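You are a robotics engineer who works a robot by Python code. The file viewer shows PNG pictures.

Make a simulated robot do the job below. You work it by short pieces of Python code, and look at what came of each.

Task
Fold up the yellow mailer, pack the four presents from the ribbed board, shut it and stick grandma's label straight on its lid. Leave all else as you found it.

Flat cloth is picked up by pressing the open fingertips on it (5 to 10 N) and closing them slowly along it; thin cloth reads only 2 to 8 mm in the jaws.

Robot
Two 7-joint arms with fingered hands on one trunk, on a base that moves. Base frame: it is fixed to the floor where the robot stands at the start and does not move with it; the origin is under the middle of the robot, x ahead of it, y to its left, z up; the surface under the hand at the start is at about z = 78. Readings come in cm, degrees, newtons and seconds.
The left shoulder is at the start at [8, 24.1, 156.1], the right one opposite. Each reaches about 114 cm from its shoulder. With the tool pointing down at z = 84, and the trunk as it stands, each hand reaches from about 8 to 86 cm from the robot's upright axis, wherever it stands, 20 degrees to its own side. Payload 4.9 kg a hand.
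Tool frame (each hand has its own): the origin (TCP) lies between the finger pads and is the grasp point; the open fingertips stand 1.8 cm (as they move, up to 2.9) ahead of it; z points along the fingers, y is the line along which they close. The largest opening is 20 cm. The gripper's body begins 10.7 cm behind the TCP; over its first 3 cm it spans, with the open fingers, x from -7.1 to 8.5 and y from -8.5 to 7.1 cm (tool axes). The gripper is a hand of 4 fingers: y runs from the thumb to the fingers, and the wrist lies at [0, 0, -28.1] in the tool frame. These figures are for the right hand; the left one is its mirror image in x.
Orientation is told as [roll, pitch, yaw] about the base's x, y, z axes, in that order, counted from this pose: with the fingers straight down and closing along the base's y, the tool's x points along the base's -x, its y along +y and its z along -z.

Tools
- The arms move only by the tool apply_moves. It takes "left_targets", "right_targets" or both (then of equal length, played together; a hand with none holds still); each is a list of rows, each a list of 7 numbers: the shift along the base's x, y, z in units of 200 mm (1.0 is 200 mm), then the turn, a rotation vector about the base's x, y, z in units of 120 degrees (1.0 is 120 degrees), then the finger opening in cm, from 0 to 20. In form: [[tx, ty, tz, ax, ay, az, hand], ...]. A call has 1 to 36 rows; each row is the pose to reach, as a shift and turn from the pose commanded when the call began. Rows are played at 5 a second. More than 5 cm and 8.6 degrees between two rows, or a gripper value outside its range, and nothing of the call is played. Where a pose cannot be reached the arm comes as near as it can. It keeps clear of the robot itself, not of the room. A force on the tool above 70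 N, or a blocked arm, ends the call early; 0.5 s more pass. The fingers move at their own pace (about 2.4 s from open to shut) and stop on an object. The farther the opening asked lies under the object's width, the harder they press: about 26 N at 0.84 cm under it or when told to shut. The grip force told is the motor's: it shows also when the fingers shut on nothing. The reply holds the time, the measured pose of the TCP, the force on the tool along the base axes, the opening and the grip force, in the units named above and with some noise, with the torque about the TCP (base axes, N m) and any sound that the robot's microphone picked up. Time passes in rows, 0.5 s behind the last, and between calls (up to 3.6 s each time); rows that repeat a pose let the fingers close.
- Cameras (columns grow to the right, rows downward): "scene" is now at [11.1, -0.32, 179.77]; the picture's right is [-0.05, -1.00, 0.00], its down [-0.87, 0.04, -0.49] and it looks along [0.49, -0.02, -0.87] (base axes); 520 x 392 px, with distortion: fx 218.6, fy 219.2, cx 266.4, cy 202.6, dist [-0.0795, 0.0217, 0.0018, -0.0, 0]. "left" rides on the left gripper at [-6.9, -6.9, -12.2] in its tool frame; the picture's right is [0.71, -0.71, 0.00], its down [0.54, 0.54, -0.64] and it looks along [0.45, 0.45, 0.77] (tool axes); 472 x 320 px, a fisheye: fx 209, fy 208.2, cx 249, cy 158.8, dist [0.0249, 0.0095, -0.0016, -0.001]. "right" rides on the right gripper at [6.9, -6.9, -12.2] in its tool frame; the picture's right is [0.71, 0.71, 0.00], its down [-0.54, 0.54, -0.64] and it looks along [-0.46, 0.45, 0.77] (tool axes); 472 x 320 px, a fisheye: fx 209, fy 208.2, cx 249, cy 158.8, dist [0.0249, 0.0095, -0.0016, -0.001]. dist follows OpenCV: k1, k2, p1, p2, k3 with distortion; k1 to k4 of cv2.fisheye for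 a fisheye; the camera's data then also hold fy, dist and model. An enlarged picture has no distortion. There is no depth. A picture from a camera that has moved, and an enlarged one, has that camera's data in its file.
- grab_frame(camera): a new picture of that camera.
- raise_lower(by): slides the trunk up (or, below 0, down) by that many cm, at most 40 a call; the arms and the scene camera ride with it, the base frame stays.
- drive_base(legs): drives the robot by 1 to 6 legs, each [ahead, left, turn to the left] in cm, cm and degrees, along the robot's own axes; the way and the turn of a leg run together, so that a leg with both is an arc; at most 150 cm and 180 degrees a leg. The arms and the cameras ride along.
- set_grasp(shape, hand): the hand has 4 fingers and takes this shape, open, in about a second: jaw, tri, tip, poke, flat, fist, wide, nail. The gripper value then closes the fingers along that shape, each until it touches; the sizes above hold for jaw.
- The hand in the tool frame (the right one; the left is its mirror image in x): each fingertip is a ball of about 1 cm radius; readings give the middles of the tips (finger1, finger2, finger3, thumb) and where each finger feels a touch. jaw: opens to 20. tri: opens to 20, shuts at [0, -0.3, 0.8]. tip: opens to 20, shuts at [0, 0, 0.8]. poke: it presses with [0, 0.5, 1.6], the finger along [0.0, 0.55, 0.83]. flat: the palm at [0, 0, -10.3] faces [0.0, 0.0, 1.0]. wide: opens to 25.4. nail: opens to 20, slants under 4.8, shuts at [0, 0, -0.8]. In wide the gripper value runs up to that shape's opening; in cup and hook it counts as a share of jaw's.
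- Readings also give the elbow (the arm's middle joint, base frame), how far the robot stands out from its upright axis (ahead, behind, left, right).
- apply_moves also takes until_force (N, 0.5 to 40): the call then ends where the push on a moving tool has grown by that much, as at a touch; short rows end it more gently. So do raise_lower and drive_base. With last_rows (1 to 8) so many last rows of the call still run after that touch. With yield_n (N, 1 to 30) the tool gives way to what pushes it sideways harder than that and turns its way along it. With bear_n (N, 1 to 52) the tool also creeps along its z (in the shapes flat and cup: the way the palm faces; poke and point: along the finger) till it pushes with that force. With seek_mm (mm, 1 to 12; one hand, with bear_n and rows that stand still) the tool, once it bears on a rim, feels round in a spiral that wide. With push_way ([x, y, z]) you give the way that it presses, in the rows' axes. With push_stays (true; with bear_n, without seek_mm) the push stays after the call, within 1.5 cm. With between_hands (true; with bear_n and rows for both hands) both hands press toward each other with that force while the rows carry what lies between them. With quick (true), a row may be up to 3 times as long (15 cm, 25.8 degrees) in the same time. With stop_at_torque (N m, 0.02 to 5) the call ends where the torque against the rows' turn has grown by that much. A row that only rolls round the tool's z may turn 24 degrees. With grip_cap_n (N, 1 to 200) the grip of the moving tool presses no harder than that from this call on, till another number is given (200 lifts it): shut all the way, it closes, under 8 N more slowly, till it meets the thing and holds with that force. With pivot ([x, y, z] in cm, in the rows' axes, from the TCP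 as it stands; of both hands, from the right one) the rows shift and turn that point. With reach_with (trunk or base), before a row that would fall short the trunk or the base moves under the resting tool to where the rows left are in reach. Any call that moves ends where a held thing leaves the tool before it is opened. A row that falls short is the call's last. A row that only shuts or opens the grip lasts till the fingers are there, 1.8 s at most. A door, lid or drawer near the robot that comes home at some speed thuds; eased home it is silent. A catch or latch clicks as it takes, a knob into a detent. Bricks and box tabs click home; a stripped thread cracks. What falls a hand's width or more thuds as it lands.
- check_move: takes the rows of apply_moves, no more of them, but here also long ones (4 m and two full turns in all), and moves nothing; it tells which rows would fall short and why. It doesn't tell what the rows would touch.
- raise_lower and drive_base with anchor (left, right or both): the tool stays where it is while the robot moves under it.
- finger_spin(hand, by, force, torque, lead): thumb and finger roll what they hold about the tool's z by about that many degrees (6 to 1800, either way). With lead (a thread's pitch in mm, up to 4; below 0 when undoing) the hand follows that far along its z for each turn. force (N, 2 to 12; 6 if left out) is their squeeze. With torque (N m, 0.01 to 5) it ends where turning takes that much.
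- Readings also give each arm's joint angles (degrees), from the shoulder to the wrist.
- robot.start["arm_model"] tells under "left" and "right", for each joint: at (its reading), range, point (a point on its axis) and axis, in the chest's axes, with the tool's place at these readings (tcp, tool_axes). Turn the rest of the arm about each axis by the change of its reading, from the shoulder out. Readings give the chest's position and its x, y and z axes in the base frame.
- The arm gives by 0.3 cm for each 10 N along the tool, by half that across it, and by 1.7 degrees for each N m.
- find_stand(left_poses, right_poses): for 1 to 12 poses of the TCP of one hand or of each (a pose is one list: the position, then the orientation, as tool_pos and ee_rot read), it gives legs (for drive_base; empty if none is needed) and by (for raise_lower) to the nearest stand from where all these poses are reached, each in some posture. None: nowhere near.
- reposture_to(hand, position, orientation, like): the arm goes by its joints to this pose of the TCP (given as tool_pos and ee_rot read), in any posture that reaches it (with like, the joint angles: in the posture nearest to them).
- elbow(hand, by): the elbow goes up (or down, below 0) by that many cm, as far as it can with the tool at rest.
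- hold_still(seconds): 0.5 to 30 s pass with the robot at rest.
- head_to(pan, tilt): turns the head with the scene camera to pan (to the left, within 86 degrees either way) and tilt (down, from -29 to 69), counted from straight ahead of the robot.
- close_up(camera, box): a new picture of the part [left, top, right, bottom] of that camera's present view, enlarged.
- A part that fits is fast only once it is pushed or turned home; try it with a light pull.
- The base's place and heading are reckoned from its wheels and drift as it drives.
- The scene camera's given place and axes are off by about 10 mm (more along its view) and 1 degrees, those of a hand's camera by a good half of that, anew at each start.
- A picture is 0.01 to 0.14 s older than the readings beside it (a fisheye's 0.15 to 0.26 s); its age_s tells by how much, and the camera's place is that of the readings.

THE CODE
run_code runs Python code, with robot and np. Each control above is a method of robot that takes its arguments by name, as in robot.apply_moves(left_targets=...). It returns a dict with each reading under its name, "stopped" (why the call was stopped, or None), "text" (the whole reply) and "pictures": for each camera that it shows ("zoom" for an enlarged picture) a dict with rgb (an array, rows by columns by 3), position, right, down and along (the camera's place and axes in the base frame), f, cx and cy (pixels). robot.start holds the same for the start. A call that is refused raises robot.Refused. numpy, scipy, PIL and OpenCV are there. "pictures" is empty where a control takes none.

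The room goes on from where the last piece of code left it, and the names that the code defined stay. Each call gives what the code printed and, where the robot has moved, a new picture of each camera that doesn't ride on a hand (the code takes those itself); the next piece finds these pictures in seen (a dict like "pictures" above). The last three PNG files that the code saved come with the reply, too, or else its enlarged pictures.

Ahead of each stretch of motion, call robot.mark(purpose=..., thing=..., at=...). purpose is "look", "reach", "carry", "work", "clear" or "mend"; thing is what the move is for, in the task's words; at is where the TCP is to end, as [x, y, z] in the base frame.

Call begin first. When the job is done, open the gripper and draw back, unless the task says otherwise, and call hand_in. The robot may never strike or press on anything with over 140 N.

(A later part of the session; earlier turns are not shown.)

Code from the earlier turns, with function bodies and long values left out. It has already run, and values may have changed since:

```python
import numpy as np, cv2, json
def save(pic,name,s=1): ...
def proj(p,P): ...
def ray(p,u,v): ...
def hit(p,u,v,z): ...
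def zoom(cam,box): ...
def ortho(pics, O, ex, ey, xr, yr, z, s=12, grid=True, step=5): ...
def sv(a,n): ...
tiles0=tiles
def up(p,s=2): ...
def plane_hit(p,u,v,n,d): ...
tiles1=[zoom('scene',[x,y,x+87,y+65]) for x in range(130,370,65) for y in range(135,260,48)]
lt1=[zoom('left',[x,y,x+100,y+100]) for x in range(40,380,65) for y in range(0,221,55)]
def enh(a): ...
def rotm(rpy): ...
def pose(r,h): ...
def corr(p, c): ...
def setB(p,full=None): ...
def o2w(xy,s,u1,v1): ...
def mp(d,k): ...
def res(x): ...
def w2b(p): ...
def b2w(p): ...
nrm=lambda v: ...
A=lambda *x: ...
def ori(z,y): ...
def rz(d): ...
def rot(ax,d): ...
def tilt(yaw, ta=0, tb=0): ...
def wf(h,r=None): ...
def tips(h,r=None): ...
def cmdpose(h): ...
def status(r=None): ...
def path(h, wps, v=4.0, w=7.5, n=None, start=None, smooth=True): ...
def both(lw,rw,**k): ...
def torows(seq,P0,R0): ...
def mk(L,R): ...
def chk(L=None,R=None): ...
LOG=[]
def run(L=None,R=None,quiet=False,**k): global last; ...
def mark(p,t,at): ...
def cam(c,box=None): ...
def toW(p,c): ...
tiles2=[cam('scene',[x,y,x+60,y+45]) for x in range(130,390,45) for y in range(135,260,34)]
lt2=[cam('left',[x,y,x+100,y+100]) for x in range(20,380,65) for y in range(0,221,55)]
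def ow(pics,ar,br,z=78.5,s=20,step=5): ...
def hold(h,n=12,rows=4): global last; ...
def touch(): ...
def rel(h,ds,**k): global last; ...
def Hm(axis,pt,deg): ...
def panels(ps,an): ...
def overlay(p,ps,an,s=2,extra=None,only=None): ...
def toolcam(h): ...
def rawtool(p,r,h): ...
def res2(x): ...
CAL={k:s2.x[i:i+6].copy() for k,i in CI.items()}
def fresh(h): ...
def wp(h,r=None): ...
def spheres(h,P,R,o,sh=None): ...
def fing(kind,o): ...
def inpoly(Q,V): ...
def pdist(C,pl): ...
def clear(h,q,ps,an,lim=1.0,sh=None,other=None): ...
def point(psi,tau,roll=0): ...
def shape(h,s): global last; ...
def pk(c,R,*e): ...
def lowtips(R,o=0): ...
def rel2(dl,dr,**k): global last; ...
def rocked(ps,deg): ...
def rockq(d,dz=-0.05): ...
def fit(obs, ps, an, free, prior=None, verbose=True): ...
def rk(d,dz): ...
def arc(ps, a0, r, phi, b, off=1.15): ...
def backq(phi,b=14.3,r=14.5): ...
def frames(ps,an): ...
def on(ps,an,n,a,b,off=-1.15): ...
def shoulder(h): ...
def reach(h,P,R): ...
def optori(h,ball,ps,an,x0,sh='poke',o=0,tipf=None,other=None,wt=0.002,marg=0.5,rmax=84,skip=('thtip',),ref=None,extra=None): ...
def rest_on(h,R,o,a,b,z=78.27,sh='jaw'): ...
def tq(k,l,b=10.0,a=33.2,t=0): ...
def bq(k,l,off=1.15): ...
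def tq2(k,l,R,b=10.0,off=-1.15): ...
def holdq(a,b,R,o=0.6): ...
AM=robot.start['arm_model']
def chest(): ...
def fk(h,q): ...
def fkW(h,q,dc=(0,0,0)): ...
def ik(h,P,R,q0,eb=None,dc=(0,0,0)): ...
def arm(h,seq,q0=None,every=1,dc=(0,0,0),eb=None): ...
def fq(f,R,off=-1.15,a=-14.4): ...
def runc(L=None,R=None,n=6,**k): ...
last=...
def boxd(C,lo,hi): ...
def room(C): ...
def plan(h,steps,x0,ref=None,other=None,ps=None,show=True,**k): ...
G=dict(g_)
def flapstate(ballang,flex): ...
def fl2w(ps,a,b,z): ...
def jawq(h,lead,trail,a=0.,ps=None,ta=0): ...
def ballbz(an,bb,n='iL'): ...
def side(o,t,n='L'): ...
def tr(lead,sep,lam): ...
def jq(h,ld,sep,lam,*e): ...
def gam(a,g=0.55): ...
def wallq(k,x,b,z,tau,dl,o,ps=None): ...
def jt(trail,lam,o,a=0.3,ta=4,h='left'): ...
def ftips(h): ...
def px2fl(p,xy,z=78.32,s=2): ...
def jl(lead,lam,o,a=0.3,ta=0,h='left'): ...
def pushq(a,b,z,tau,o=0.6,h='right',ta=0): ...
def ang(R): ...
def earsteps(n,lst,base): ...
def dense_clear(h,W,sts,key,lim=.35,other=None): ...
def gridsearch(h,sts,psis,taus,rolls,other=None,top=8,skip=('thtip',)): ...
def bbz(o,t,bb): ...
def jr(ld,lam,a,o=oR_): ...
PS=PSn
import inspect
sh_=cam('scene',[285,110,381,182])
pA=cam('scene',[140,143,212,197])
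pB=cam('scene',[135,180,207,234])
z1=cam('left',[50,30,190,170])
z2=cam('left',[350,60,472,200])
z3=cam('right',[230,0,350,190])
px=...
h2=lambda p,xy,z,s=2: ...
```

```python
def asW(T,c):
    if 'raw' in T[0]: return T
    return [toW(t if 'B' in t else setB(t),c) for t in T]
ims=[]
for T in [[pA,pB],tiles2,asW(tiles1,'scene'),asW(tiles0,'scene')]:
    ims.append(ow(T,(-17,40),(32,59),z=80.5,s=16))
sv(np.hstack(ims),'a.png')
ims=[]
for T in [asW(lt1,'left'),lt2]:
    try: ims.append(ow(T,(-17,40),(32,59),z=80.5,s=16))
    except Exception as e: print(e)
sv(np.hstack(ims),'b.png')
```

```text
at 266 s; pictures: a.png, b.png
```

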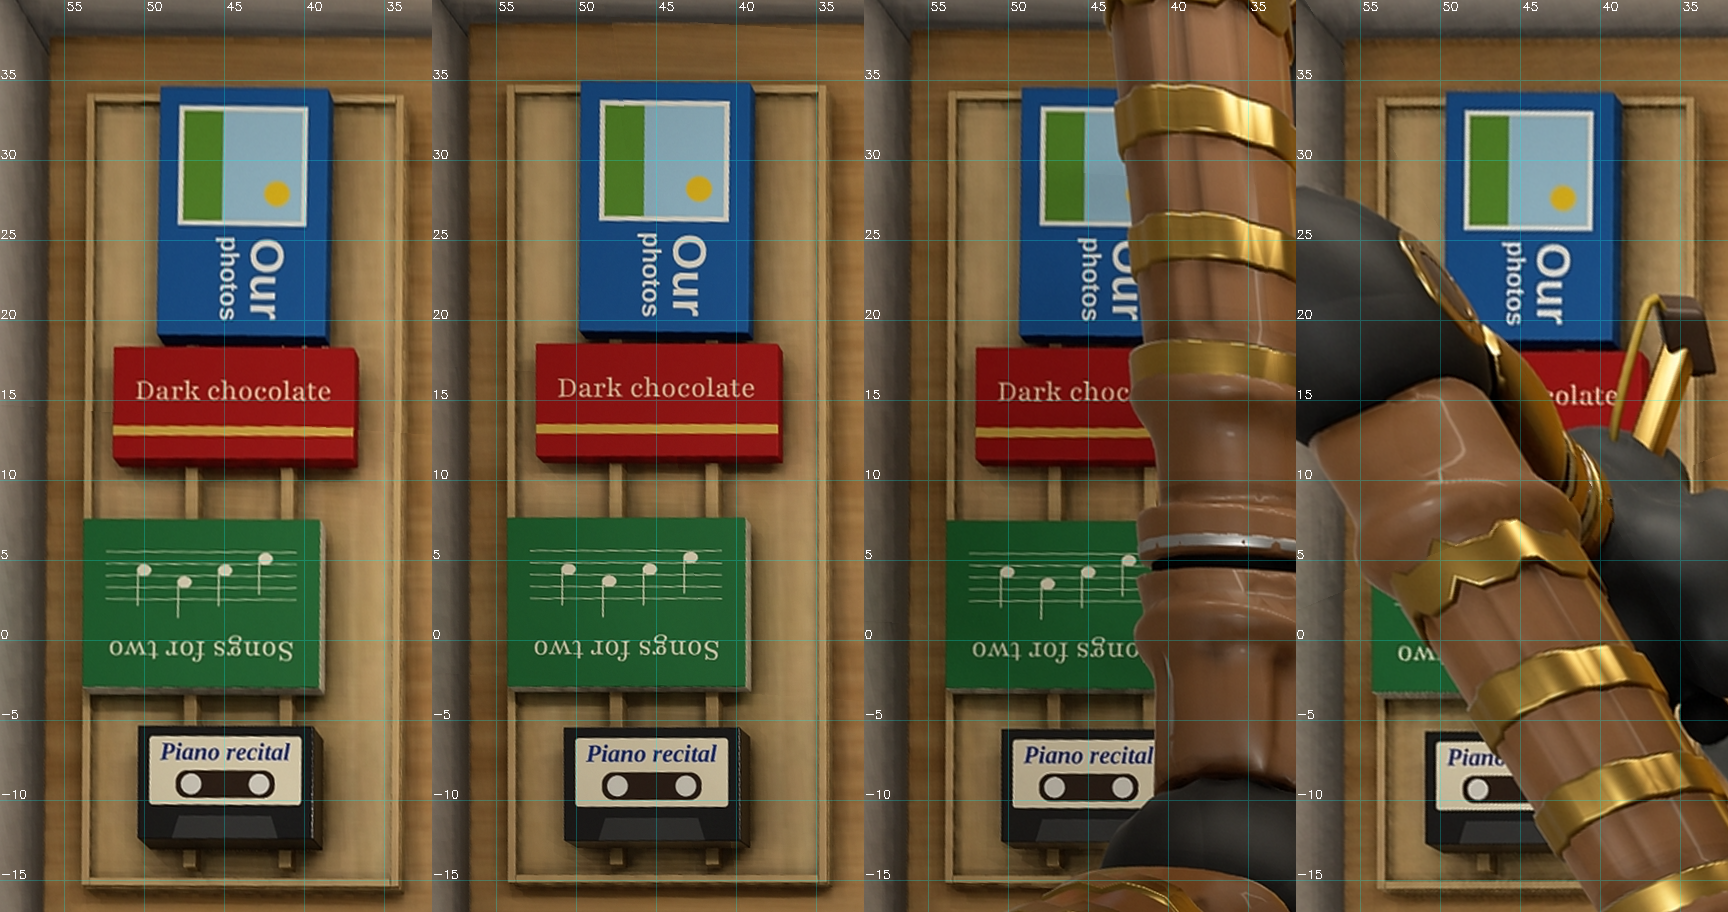

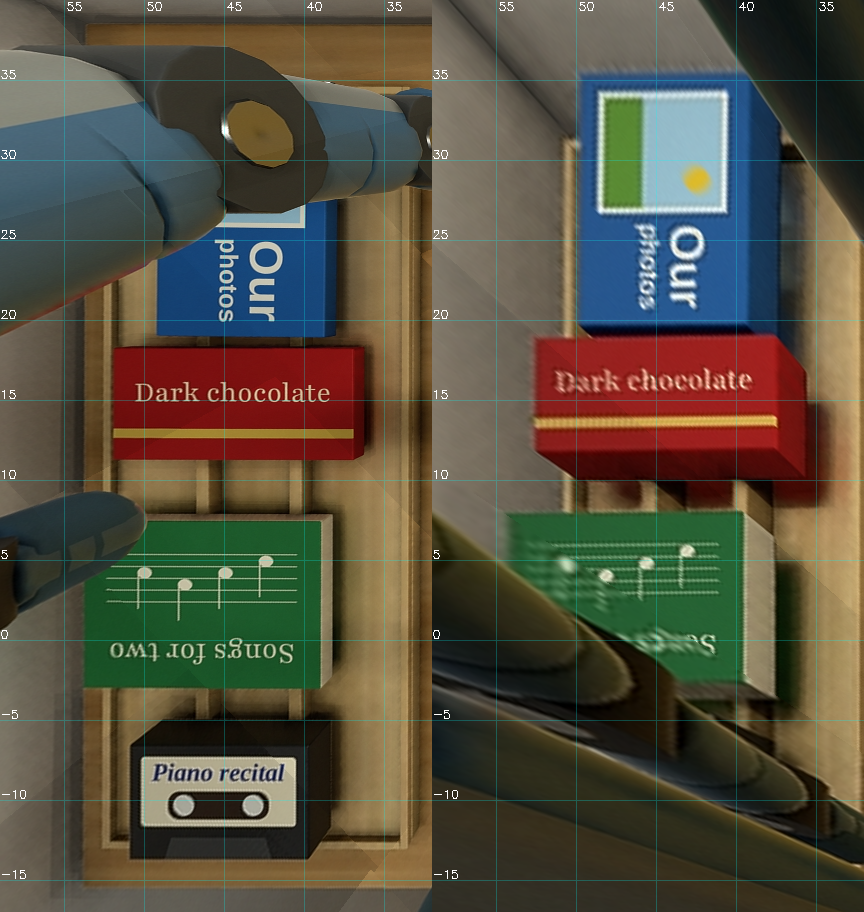

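```python
G.update(t=0,wR=3)
ITEM=dict(alb=(26.8,43.9,80.5,10.4,.8),song=(2.3,46.4,80.5,10.5,.8),choc=(14.85,44.45,80.5,6.9,.8),cas=(-9.25,44.5,81.3,6.9,1.6))
def wpinch(h,z,o,a=0.,ps=None):
    ps=PS if ps is None else ps; s=1 if h=='left' else -1
    R=rz(ps[3])@tilt(-135 if s>0 else -45); return (fl2w(ps,a,s*12.05,z)-0.85*R[:,2],R,o)
Rp=path('right',[wpinch('right',9.0,6,0.3),wpinch('right',5.3,5,0.0)],v=2.5)
Lq=(*wp('left'),4.)
for q in Rp: print(q[0].round(1),clear('right',q,PS,G,lim=0.8,other=Lq))
print(chk(None,Rp)['text'][:300]); arm('right',Rp)
qL=last['left_joint angles']
for n,yaw in(('alb',-45),('choc',-135),('song',-135),('cas',-135)):
    it=ITEM[n]
    for dz in(0,-15):
        for up_ in (0,14):
            q,el,er=ik('left',A(it[0],it[1],81+up_),tilt(yaw),qL,eb=32,dc=(17,0,dz)); print(n,dz,up_,q.round(),el.round(),round(er,1))
print(AM if 'AM' in globals() else [(j['range']) for j in robot.start['arm_model']['left']['joints']] if 'joints' in robot.start['arm_model']['left'] else robot.start['arm_model']['left'])
```

```text
[-19.2 -11.2  88.1] {}
[-19.3 -10.1  88.1] {}
[-19.4  -9.6  88.1] {}
[-19.5  -9.5  87.1] {}
[-19.7  -9.5  84.4] {}
every row is in reach
right fingertips at the last pose, as now bent (base frame): [[47.7, 4.1, 83.6], [52.3, 0.5, 83.6], [48.6, -4.0, 83.7], [44.1, -0.4, 83.6]]
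   right 0 [-59  -3  46 103  15 -95 -18] [-61 -27 111] 
   right 1 [-102   -4   83  102   10  -98  -12] [-59 -27 112] 
   right 2 [-131   -5  107  100    6 -101   -8] [-57 -27 112] 
   right 3 [-133   -6  108   99    5 -100   -7] [-57 -27 112] 
   right 4 [-130   -5  104   95    5  -97   -7] [-57 -27 112] 
alb 0 0 [ 17.  57. -99.   2.  99. -55.  31.] [-11.  37. 133.] 7.8
alb 0 14 [ 16.  46.   3.  42.  -2. -88.  28.] [-13.  32. 128.] 0.0
alb -15 0 [ 16.  46.   2.  44.  -2. -90.  28.] [-13.  32. 113.] 0.0
alb -15 14 [  15.   48.    3.   60.   -2. -108.   28.] [-12.  32. 114.] 0.0
choc 0 0 [ 24.  28.  -7.  54.   4. -82. -63.] [-24.  32. 119.] 0.0
choc 0 14 [  25.   27.   -7.   76.    3. -102.  -62.] [-24.  32. 118.] 0.0
choc -15 0 [  25.   27.   -7.   77.    3. -104.  -62.] [-24.  32. 103.] 0.0
choc -15 14 [  21.   32.   -1.   88.    1. -121.  -64.] [-21.  32. 106.] 0.0
song 0 0 [-127.  -13.  146.   78.    7.  -90.  -65.] [-36.  32. 113.] 0.0
song 0 14 [  48.   14.  -26.   96.    6. -109.  -65.] [-35.  32. 114.] 0.0
song -15 0 [  47.   14.  -25.   97.    6. -110.  -65.] [-35.  32.  99.] 0.0
song -15 14 [  31.   20.   -5.  108.    2. -128.  -69.] [-30.  32. 101.] 0.0
cas 0 0 [-53. -13.  70.  96.  12. -91. -61.] [-49.  32. 112.] 0.0
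cas 0 14 [ -59.  -12.   81.  113.   13. -111.  -62.] [-47.  32. 112.] 0.0
cas -15 0 [ -60.  -12.   83.  114.   12. -112.  -62.] [-47.  32.  97.] 0.0
cas -15 14 [-111.  -11.  139.  125.   10. -133.  -66.] [-40.  32.  98.] 0.0
{'left': {'at': [-1.18, 19.83, 0.78, 86.66, -0.28, -106.32, 90.37], 'range': [[-107.0, 107.0], [-66.0, 124.0], [-147.0, 147.0], [2.0, 147.0], [-164.0, 164.0], [-115.0, 115.0], [-172.0, 172.0]], 'point': [[7.31, 24.07, 11.08], [7.35, 24.07, 0.05], [11.96, 23.98, -12.55], [26.59, 23.74, -40.53], [40.43, 23.63, -40.7], [67.31, 23.46, -32.61], [67.36, 23.46, -39.61]], 'axis': [[-0.0041, -0.0002, 1.0], [-0.0205, -0.9998, -0.0003], [-0.3431, 0.0068, 0.9393], [-0.0078, -1.0, 0.0044], [-0.9576, 0.0062, -0.2879], [-0.0064, -1.0, -0.0002], [-0.0072, -0.0002, 1.0]], 'slides': [False, False, False, False, False, False, False], 'tcp': [67.51, 23.46, -60.69], 'tool_axes': [[-1.0, -0.0001, -0.0072], [-0.0001, 1.0, 0.0002], [0.0072, 0.0002, -1.0]]}, 'right': {'at': [-25.23, 18.5, 28.61, 99.6, -9.68, -115.47, -96.35], 'range': [[-107.0, 107.0], [-66.0, 124.0], [-147.0, 147.0], [2.0, 147.0], [-164.0, 164.0], [-115.0, 115.0], [-172.0, 172.0]], 'point': [[7.31, -24.12, 11.07], [7.35, -24.12, 0.04], [11.26, -22.3, -12.67], [24.32, -18.39, -41.14], [37.98, -19.21, -39.05], [63.08, -22.02, -26.8], [63.13, -22.02, -33.8]], 'axis': [[0.0041, 0.0002, -1.0], [0.4262, -0.9046, 0.0016], [0.2909, 0.1354, -0.9471], [-0.036, -0.9877, -0.1522], [0.8942, -0.0999, 0.4365], [-0.1106, -0.9939, -0.001], [0.0072, 0.0002, -1.0]], 'slides': [False, False, False, False, False, False, False], 'tcp': [63.28, -22.01, -54.87], 'tool_axes': [[-1.0, -0.0001, -0.0072], [-0.0001, 1.0, 0.0002], [0.0072, 0.0002, -1.0]]}}
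at 266 s; pictures: scene
```

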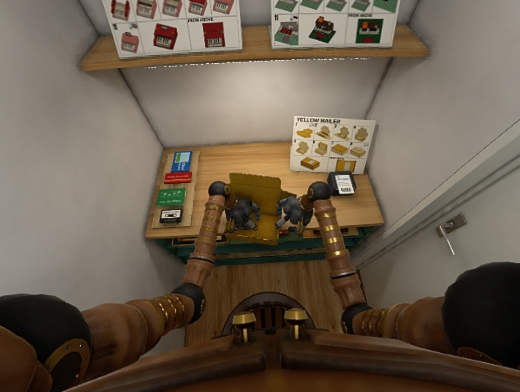

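```python
q=wpinch('right',5.3,0,0.0)
mark('reach','yellow mailer',q[0])
run(None,Rp+[(q[0],q[1],2.5),q,q])
print(ftips('right')); print(last['right_finger touches'] if 'right_finger touches' in last else [k for k in last if 'right' in k])
```

```text
t 270.3 stopped: None {'left_mean force': [-1.46, 0.36, 22.83], 'left_touch': [None, None, [2.76, -0.6, 1.92], [0.58, -2.87, 1.81]], 'right_mean force': [-1.04, 0.33, 0.21], 'right_touch': [[0.98, -0.06, 0.51], [-0.11, 0.83, 0.67], [-0.85, -0.02, 0.4], [0.37, -1.03, 0.56]], "right joints allow a turn about the tool's z of": [180.0, -160.0], 'stops so far': 1}
left [-15.62   3.88  81.04] z [-0.08 -0.39 -0.92] y [ 0.55 -0.79  0.28] F [-2.1  -0.25 21.8 ] M [0.31 0.06 0.15] open 3.98 grip 0.0 q [-4.7, 6.2, -4.7, 82.4, 23.6, -89.3, -48.5] elb [-54.04  21.73 111.97]
right [-19.8   -9.27  84.04] z [-0. -0. -1.] y [ 0.84  0.54 -0.  ] F [-1.42  1.53  0.7 ] M [0.03 0.08 0.11] open 1.91 grip 25.7 q [-36.9, 0.9, 16.1, 96.1, -0.5, -97.0, -12.3] elb [-58.77 -23.54 111.37]
[[ -0.94 -10.95   5.27]
 [  0.78 -11.04   5.12]
 [  0.5  -13.35   5.43]
 [ -1.28 -13.32   5.1 ]]
['right_tool_pos', 'right_ee_rot', 'right_ft_force', 'right_mean force', 'right_moment', 'right_opening', 'right_grasp_force', 'right_shape', 'right_fingertips', 'right_touch', 'right_joint angles', 'right_elbow', "right joints allow a turn about the tool's z of"]
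at 270 s; pictures: scene
```

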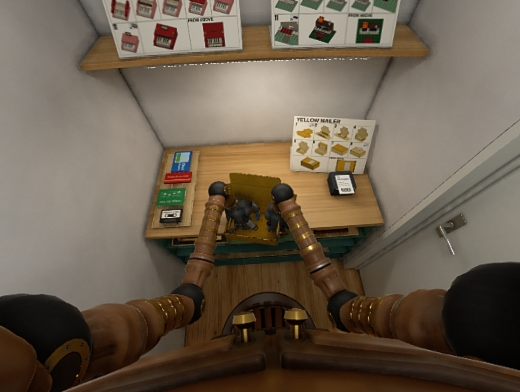

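```python
PS1=A(-3,3,78.25,0.)
Lp=path('left',[(A(-16.3,5.2,86),None,5),(A(-17,8,92),tilt(-135,0,-12),7),(A(-15,24,97),tilt(-110),12),(A(-5,38,99),tilt(-75),16),(A(9.8,43.9,100),tilt(-45),18.5)],v=4.5)
n0=4; N=len(Lp); print(N)
qR0=(*cmdpose('right'),0.); qR1=wpinch('right',5.3,0,0.0,PS1)
nm_=9
fr=lambda i: float(np.clip((i+1-n0)/nm_,0,1)); ss=lambda x:x*x*(3-2*x)
def psat(i): return PS+(PS1-PS)*ss(fr(i))
Rp=[]
for i in range(N):
    q=wpinch('right',5.3,0,0.0,psat(i)); Rp.append(q)
print(Rp[0][0]-qR0[0])
for i in range(N):
    C,r,nm=spheres('left',*Lp[i]); print(i,Lp[i][0].round(1),clear('left',Lp[i],psat(i),G,lim=1.0,other=Rp[i]),round(float((room(C)-r).min()),1))
arm('left',Lp,every=2,eb=28); arm('right',Rp,every=4,eb=-24)
print(chk(Lp,Rp)['text'][:400])
```

```text
17
[0.13 0.06 0.33]
0 [-16.1   4.8  84.6] {} 22.1
1 [-16.5   5.8  87.8] {} 22.8
2 [-16.9   6.9  90.4] {} 23.9
3 [-17.    8.4  92.4] {} 23.7
4 [-16.8  11.7  94. ] {} 21.3
5 [-16.3  16.3  95.3] {} 18.1
6 [-15.6  21.   96.4] {} 15.0
7 [-14.8  24.8  97.1] {} 13.6
8 [-13.5  28.   97.7] {} 13.3
9 [-11.7  31.2  98.1] {} 13.7
10 [-9.4 34.  98.5] {} 12.1
11 [-6.9 36.5 98.8] {} 9.7
12 [-4.3 38.5 99.1] {} 8.0
13 [-1.4 40.2 99.4] {} 6.6
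14 [ 2.  41.7 99.6] {} 5.6
15 [ 5.8 43.  99.8] {} 5.1
16 [  9.8  43.9 100. ] {} 4.8
   left 0 [ 49  12 -67  88  34 -89 -39] [-54  28 113] 
   left 2 [ 58  10 -76 100  25 -98 -26] [-55  28 112] 
   left 4 [  60   10  -75  106   18 -105  -16] [-56  28 112] 
   left 6 [  55    9  -61  108   11 -112  -14] [-55  28 112] 
   left 8 [  40   11  -39  105    7 -114  -11] [-53  28 113] 
   left 10 [  24   15  -14   98    4 -113   -6] [-49  28 114] 
   left 12 [  15   23    0   88    0 -111    2] [-43  28 117] 
   left 14 [  10   32   10   73   -6 -105   11] [-37  28 121] 
   left 16 [  6  47  24  50 -17 -95  21] [-29  28 129] 
   right 0 [-16   2  -5  95   0 -97 -12] [-59 -24 112] 
   right 4 [-11   2 -10  95   0 -97 -13] [-58 -24 112] 
   right 8 [ -1  14 -21  80   5 -94 -19] [-49 -24 114] 
   right 12 [  0  25 -25  66  10 -89 -23] [-41 -24 117] 
   right 16 [  0  25 -25  66  10 -89 -23] [-41 -24 117] 
every row is in reach
left fingertips at the last pose, as now bent (base frame): [[98.9, 32.4, 99.0], [100.8, 36.1, 99.0], [97.0, 38.0, 98.9], [95.3, 34.2, 99.1]]
right fingertips at the last pose, as now bent (base frame): [[63.2, -5.6, 84.3], [64.7, -6.3, 84.2], [63.5, -8.3, 84.4], [61.9, -7.5, 84.1]]
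at 270 s; pictures: scene
```

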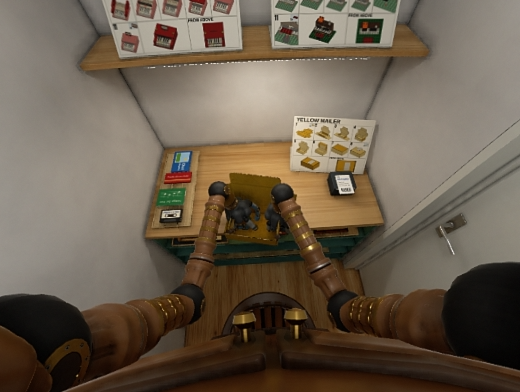

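```python
Lp=path('left',[(A(-16.3,5.2,86),None,5),(A(-17,8,91),tilt(-135,0,-12),7),(A(-14,24,94),tilt(-110,3),12),(A(-4,37,97),tilt(-75),16),(A(9.8,43.9,99.5),tilt(-45),18.5)],v=4.5)
N=len(Lp); off=qR0[0]-wpinch('right',5.3,0,0.0,PS)[0]
Rp=[(lambda q:(q[0]+off,q[1],0.))(wpinch('right',5.3,0,0.0,psat(i))) for i in range(N)]
print([clear('left',Lp[i],psat(i),G,lim=1.0,other=Rp[i]) for i in range(N)])
mark('carry','yellow mailer',Rp[-1][0])
run(Lp,Rp)
PS=PS1.copy()
sb=cam('scene',[195,140,345,260]); pl=cam('left'); sv(overlay(sb,PS,G,2),'b.png'); sv(up(pl,2),'c.png')
```

```text
[{}, {}, {}, {}, {}, {}, {}, {}, {}, {}, {}, {}, {}, {}, {}, {}, {}, {}]
t 275.2 stopped: None {'right_touch': [[0.92, -0.25, 0.59], [-0.07, 0.89, 0.5], [-0.75, 0.2, 0.41], [0.36, -1.08, 0.58]], "left joints allow a turn about the tool's z of": [210.0, -160.0], "right joints allow a turn about the tool's z of": [240.0, -150.0], 'stops so far': 1}
left [ 9.68 44.31 99.17] z [ 0.   -0.01 -1.  ] y [ 0.71  0.7  -0.  ] F [-0.09 -0.49  0.8 ] M [-0.02  0.02  0.04] open 18.5 grip 0.1 q [10.4, 43.8, 14.0, 54.3, -9.3, -96.9, 23.1] elb [-30.21  29.76 126.58]
right [-2.94 -8.79 84.35] z [ 0.  0. -1.] y [0.71 0.71 0.  ] F [-0.23 -0.89  0.2 ] M [-0.02  0.01  0.05] open 1.95 grip 25.8 q [-28.5, 22.9, 19.2, 69.1, -7.3, -90.5, -34.6] elb [-43.92 -16.98 116.44]
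at 275 s; pictures: scene, b.png, c.png
```

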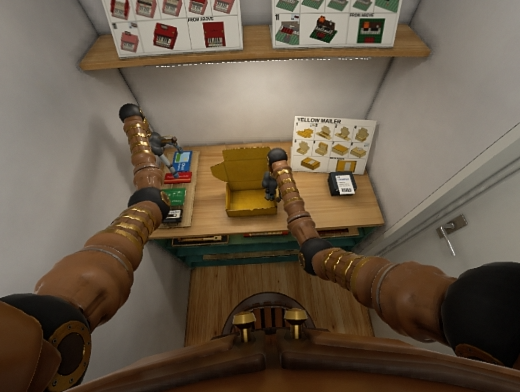

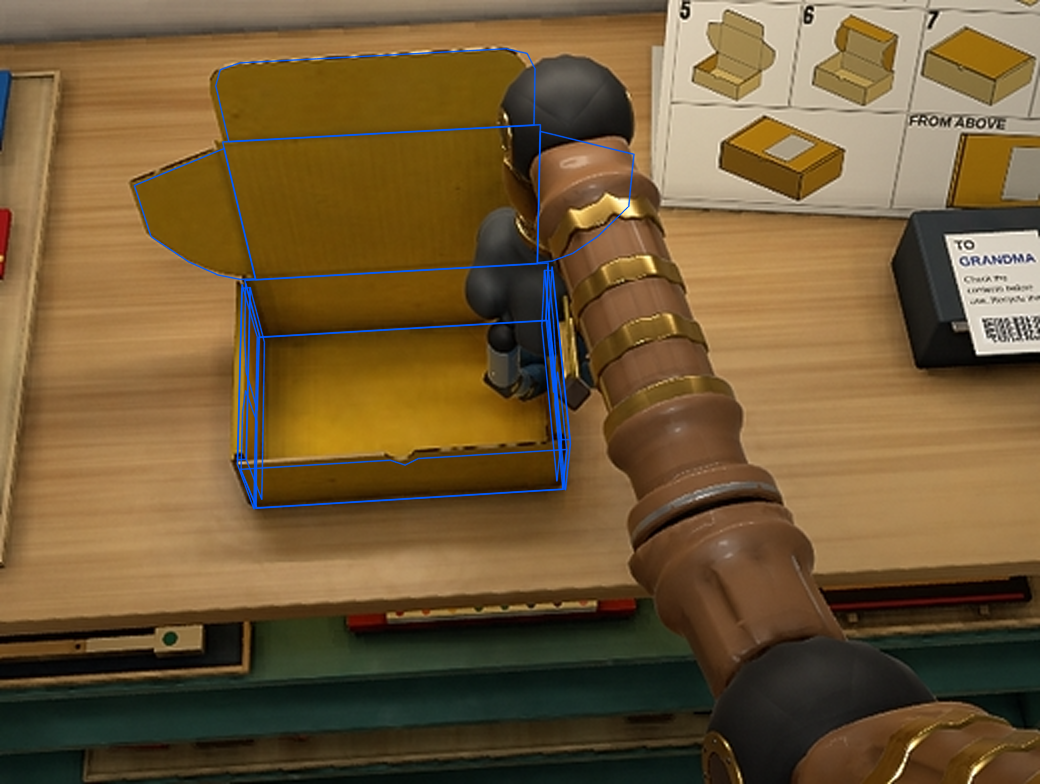

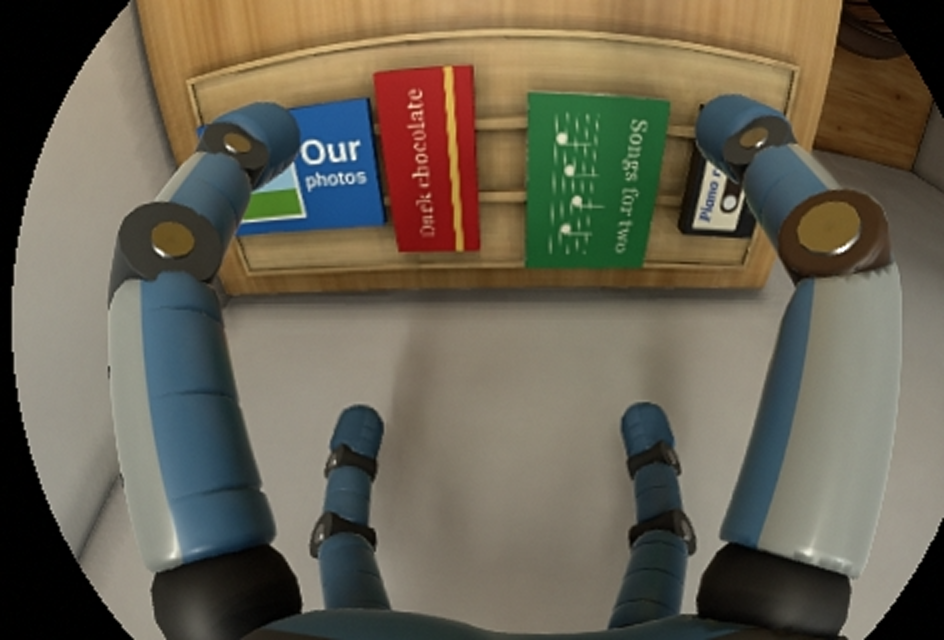

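```python
lz0=[cam('left',b) for b in ([80,20,260,160],[180,20,330,150],[250,20,420,160])]
P0,R0_=cmdpose('right')
Rp=[(P0,R0_,4.),(P0,R0_,6.5),(P0+A(0,0,.8),R0_,6.5)]+path('right',[(A(-4,-10,90),None,6.5),(A(-11,-19,96),tilt(-45,8),5),(A(-20,-28,100),tilt(-45,20),4)],start=(P0+A(0,0,.8),R0_,6.5),v=4.5)
print([clear('right',q,PS,G,lim=0.5) for q in Rp[2:]]); print(chk(None,Rp)['text'][:100])
mark('clear','yellow mailer',Rp[-1][0]); run(None,Rp)
print(last['stands out'] if 'stands out' in last else [k for k in last if 'left' not in k and 'right' not in k])
print({k:last[k] for k in last if 'base' in k})
```

```text
[{}, {}, {}, {}, {}, {}, {}, {}]
every row is in reach
right fingertips at the last pose, as now bent (base frame): [[39.6, -15.2, 99
t 278.9 stopped: None {"right joints allow a turn about the tool's z of": [220.0, -190.0], 'stops so far': 1}
left [ 9.46 44.11 99.33] z [ 0.   -0.01 -1.  ] y [ 0.71  0.7  -0.  ] F [ 0.04 -0.31  0.6 ] M [ 0.02 -0.01  0.  ] open 18.5 grip 0.0 q [10.5, 44.2, 14.0, 53.4, -9.3, -96.4, 23.2] elb [-29.59  29.86 126.42]
right [-19.88 -27.71  99.9 ] z [ 0.35  0.   -0.94] y [0.67 0.7  0.25] F [ 0.31 -0.18  0.4 ] M [ 0.   -0.01  0.  ] open 3.98 grip 0.1 q [-22.4, -13.1, 22.4, 128.8, 4.6, -96.1, -42.3] elb [-68.65 -29.6  111.45]
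[89.6, 30.0, 55.0, 34.3]
{}
at 279 s; pictures: scene, 1386_zoom.png, 1388_zoom.png, 1390_zoom.png
```

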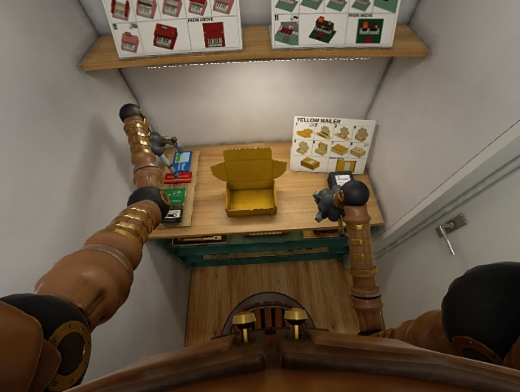

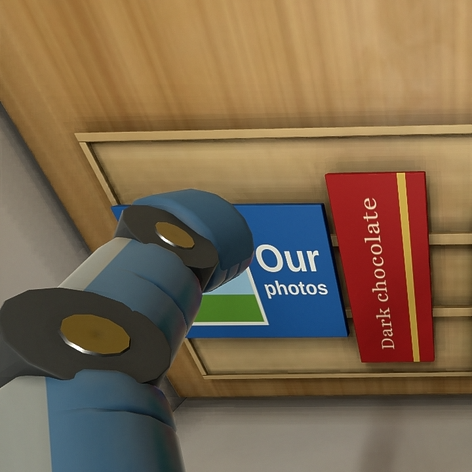

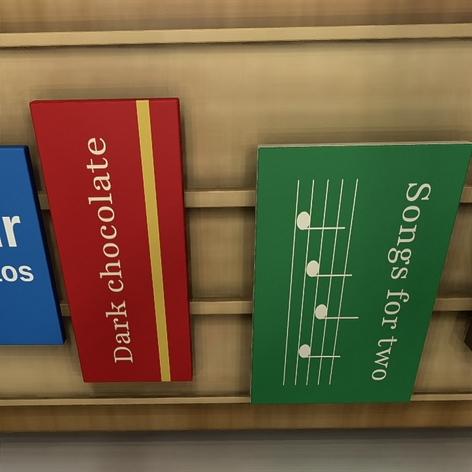

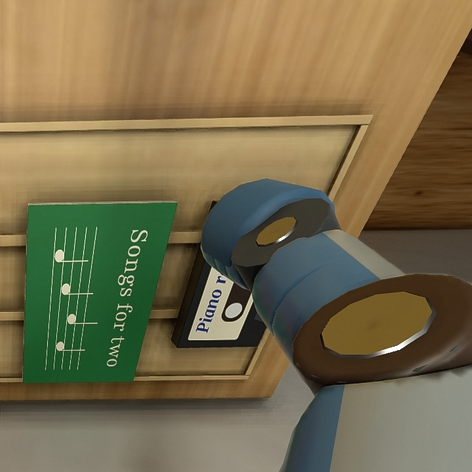

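```python
mark('reach','photo album (present)',A(26.8,43.9,99.4))
last=robot.drive_base(legs=[[17,0,0]]); status()
print({k:last[k] for k in last if 'left' not in k and 'right' not in k and k not in('pictures','text')})
pl=cam('left'); lz1=[cam('left',b) for b in ([160,20,340,160],[280,20,440,160])]
im=ow([pl]+lz1,(-5,40),(32,59),z=80.5,s=20); im0=ow(lz0,(-5,40),(32,59),z=80.5,s=20)
sv(np.hstack([im0,im]),'a.png'); sv(up(pl,2),'b.png')
```

```text
t 281.1 stopped: None {'stops so far': 1}
left [26.87 43.45 99.03] z [ 0. -0. -1.] y [ 0.72  0.7  -0.  ] F [0.68 0.89 0.2 ] M [ 0.01  0.   -0.02] open 18.5 grip 0.0 q [10.5, 44.1, 14.0, 53.7, -9.3, -96.5, 23.2] elb [-12.55  29.18 126.73]
right [ -2.95 -28.41 100.01] z [ 0.34 -0.   -0.94] y [0.67 0.7  0.24] F [-0.67 -0.22  0.3 ] M [-0.01 -0.02  0.01] open 3.94 grip 0.0 q [-22.5, -13.0, 22.4, 128.8, 4.5, -96.4, -42.2] elb [-51.93 -29.74 111.68]
{'stopped': None, 'clock': 281.1, 'robot x, y, heading': [20.56, 22.04, -26.9], 'stands out': [89.7, 30.0, 55.0, 34.2], 'chest position': [21.2, 21.76, 156.01], 'chest axes': [[0.8933, -0.4494, -0.0047], [0.4494, 0.8933, -0.0006], [0.0044, -0.0016, 1.0]], 'head pan, tilt': [-2.7, 60.4], 'stops so far': 1}
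at 281 s; pictures: scene, a.png, b.png
```

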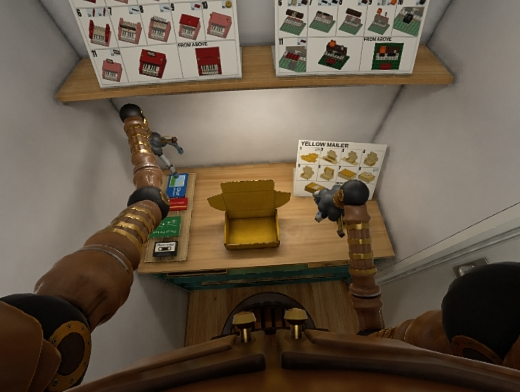

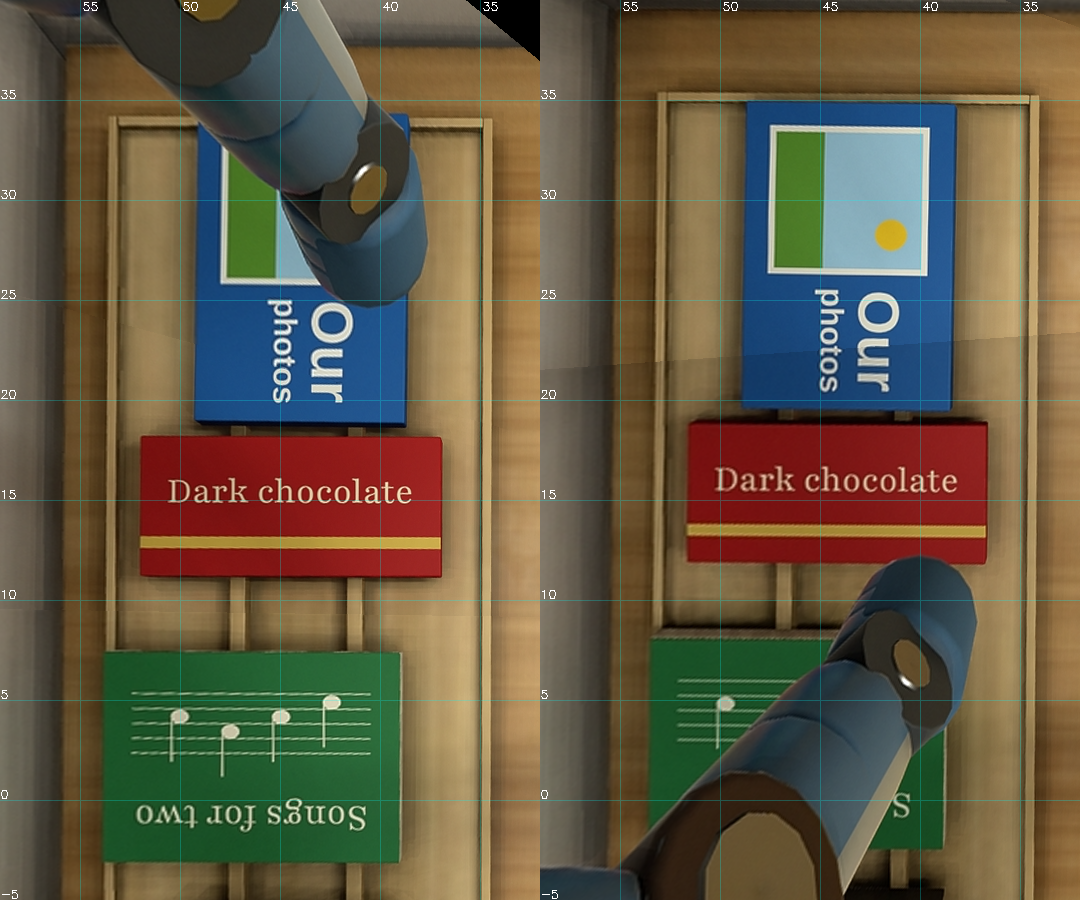

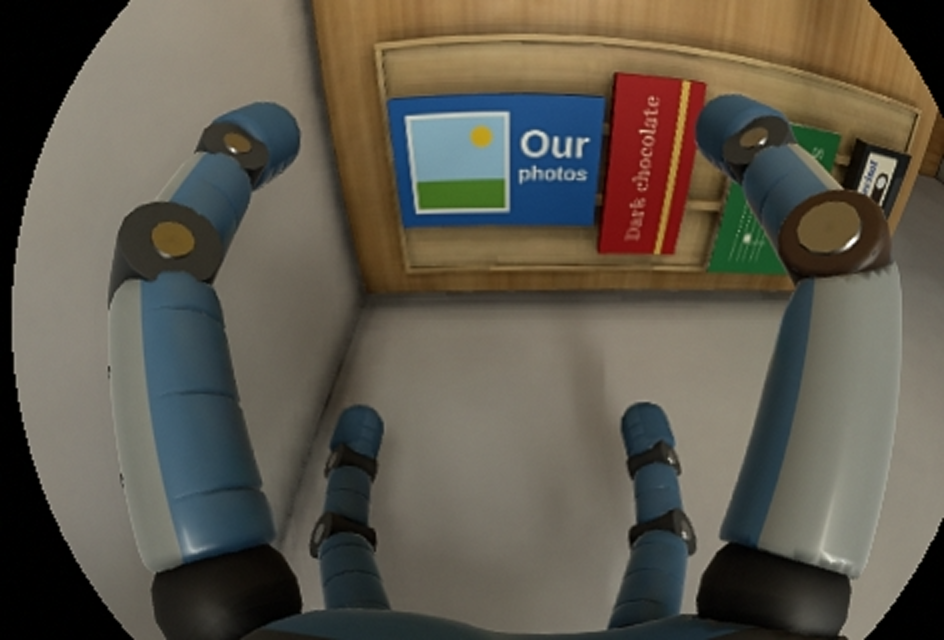

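```python
mark('reach','photo album (present)',A(27.2,43.6,84))
last=robot.raise_lower(by=-15); status()
pl2=cam('left'); lz2=[cam('left',b) for b in ([150,10,350,200],)]
sv(np.hstack([im,ow([pl2]+lz2,(-5,40),(32,59),z=80.5,s=20)]),'a.png'); sv(up(pl2,2),'b.png'); print(tips('left'))
```

```text
t 283.5 stopped: None {'stops so far': 1}
left [26.7  43.46 84.16] z [ 0.01 -0.01 -1.  ] y [ 0.72  0.7  -0.  ] F [ 0.58  0.4  -0.2 ] M [-0.02  0.   -0.01] open 18.5 grip 0.1 q [10.4, 44.1, 14.3, 53.8, -9.5, -96.6, 23.1] elb [-12.53  29.12 111.58]
right [ -3.05 -28.27  85.16] z [ 0.35 -0.   -0.94] y [0.67 0.7  0.24] F [-0.18  0.36  0.6 ] M [ 0.01 -0.02 -0.04] open 3.94 grip 0.2 q [-22.4, -12.9, 22.4, 128.9, 4.5, -96.5, -42.3] elb [-51.86 -29.43  96.56]
[[33.8  36.21 83.52]
 [34.06 50.6  83.4 ]
 [19.62 50.81 83.43]
 [19.43 36.38 83.4 ]]
at 284 s; pictures: scene, a.png, b.png
```

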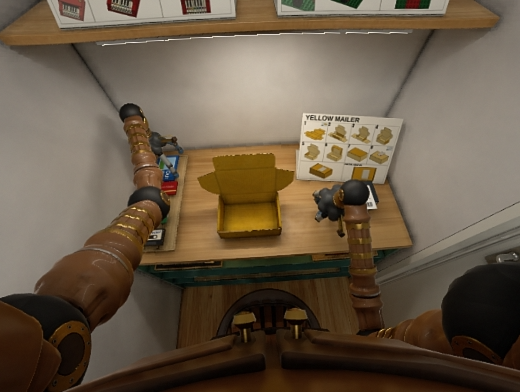

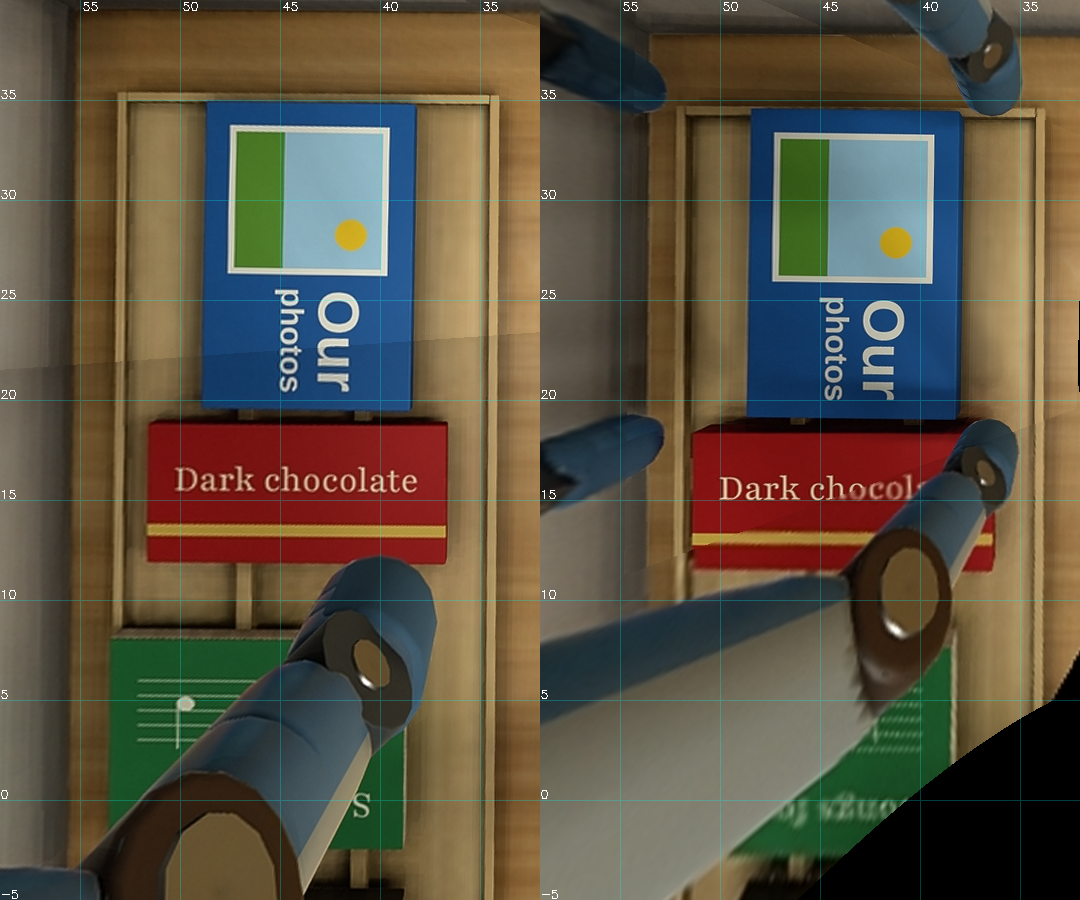

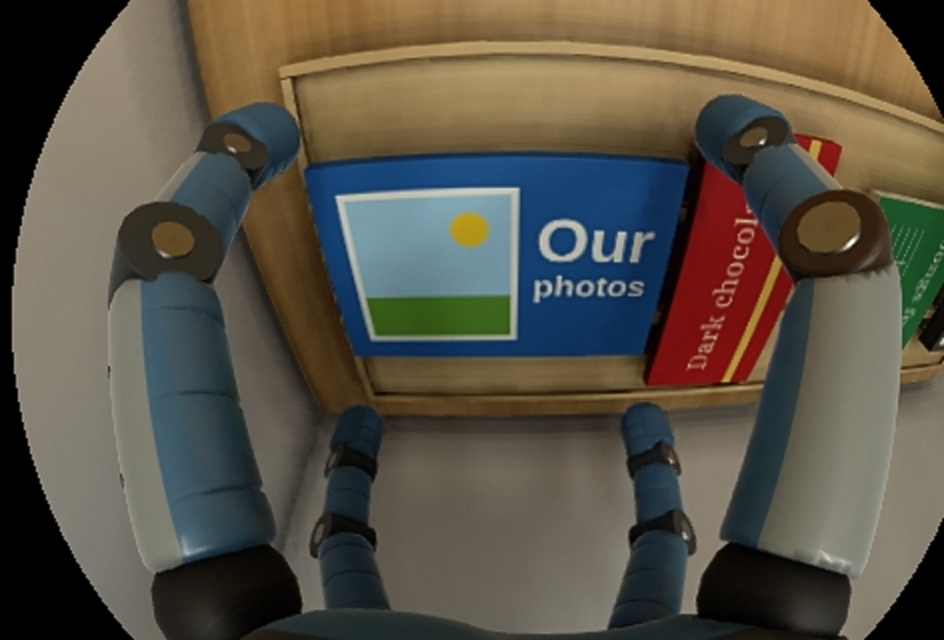

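```python
Ra=rz(-0.9)@tilt(-45); Pa=A(26.9,43.42,80.8)
mark('reach','photo album (present)',Pa)
run([(A(26.9,43.42,82.8),Ra,17.4),(A(26.9,43.42,81.4),Ra,17.4),(Pa,Ra,17.4),(Pa,Ra,17.4),(Pa,Ra,12),(Pa,Ra,12)],grip_cap_n=12)
print(tips('left')); sv(up(cam('left'),2),'b.png')
```

```text
t 285.9 stopped: None {'left_mean force': [0.07, 0.31, 0.66], 'left_touch': [[-7.71, 0.07, 0.88], [-0.29, 7.72, 0.95], [7.64, -0.25, 0.99], [0.45, -8.01, 0.67]], 'right_mean force': [0.1, 0.18, 0.09], "left joints allow a turn about the tool's z of": [210.0, -160.0], 'stops so far': 1}
left [26.96 43.31 80.86] z [ 0. -0. -1.] y [0.72 0.7  0.  ] F [ 0.09 -0.4   1.6 ] M [ 0.13 -0.   -0.07] open 14.64 grip 11.7 q [10.8, 44.6, 14.1, 48.0, -9.7, -91.5, 23.7] elb [-12.38  29.47 112.34]
right [ -3.12 -28.38  85.01] z [ 0.34 -0.   -0.94] y [0.67 0.7  0.24] F [0.23 0.22 0.1 ] M [ 0.01 -0.    0.02] open 3.94 grip 0.1 q [-22.4, -12.9, 22.4, 128.8, 4.4, -96.5, -42.3] elb [-51.86 -29.43  96.56]
[[32.59 37.21 79.87]
 [32.67 49.2  79.81]
 [21.63 49.39 79.81]
 [20.98 37.39 79.85]]
at 286 s; pictures: scene, b.png
```

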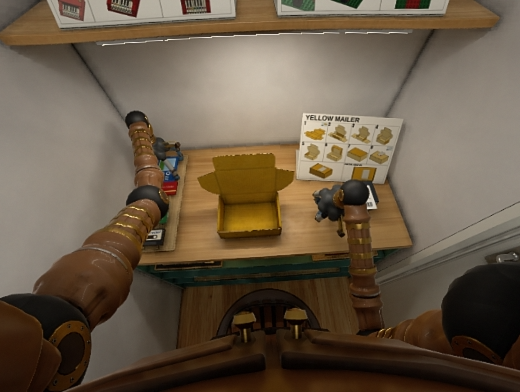

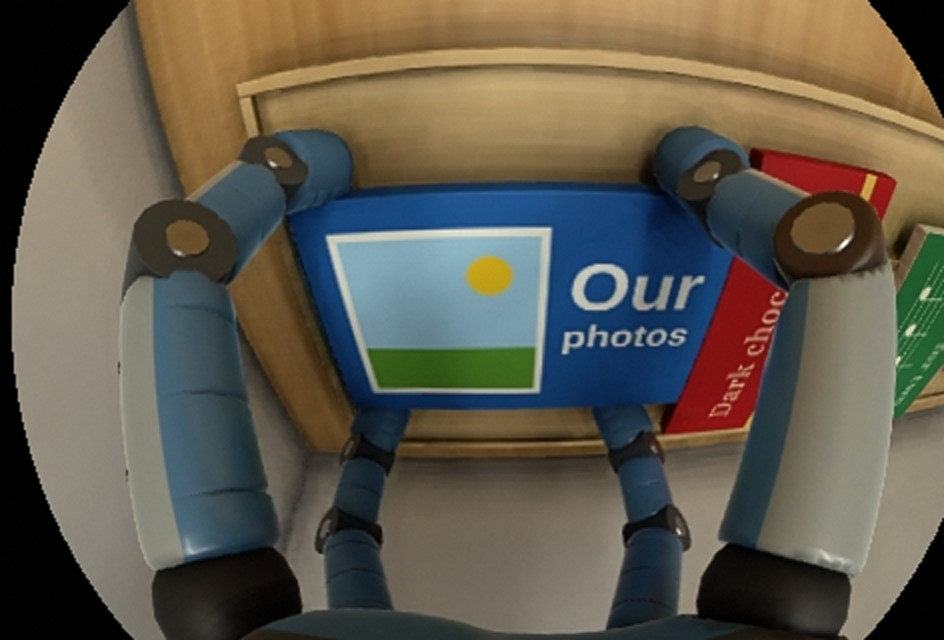

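```python
mark('carry','photo album (present)',A(26.9,43.4,95.8))
last=robot.raise_lower(by=15); status()
sb=cam('scene',[200,165,300,260]); sv(overlay(sb,PS,G,2),'a.png'); sv(up(sb,2),'b.png'); sv(up(cam('left'),2),'c.png')
```

```text
t 288.3 stopped: None {'left_touch': [[-7.75, 0.14, 0.92], [-0.21, 7.64, 0.85], [7.61, -0.24, 0.89], [0.47, -8.1, 0.71]], 'stops so far': 1}
left [26.84 43.22 95.69] z [-0. -0. -1.] y [ 0.72  0.7  -0.  ] F [-0.39  1.03 -1.7 ] M [-0.04  0.02  0.  ] open 14.58 grip 11.9 q [10.9, 44.6, 13.9, 48.0, -9.4, -91.6, 23.8] elb [-12.75  29.82 127.08]
right [ -3.01 -28.29  99.99] z [ 0.34 -0.   -0.94] y [0.67 0.7  0.24] F [-0.41 -0.31 -0.6 ] M [-0.01  0.02 -0.03] open 3.94 grip 0.1 q [-22.6, -12.9, 22.4, 128.8, 4.4, -96.4, -42.2] elb [-52.06 -29.88 111.5 ]
at 288 s; pictures: scene, a.png, b.png, c.png
```

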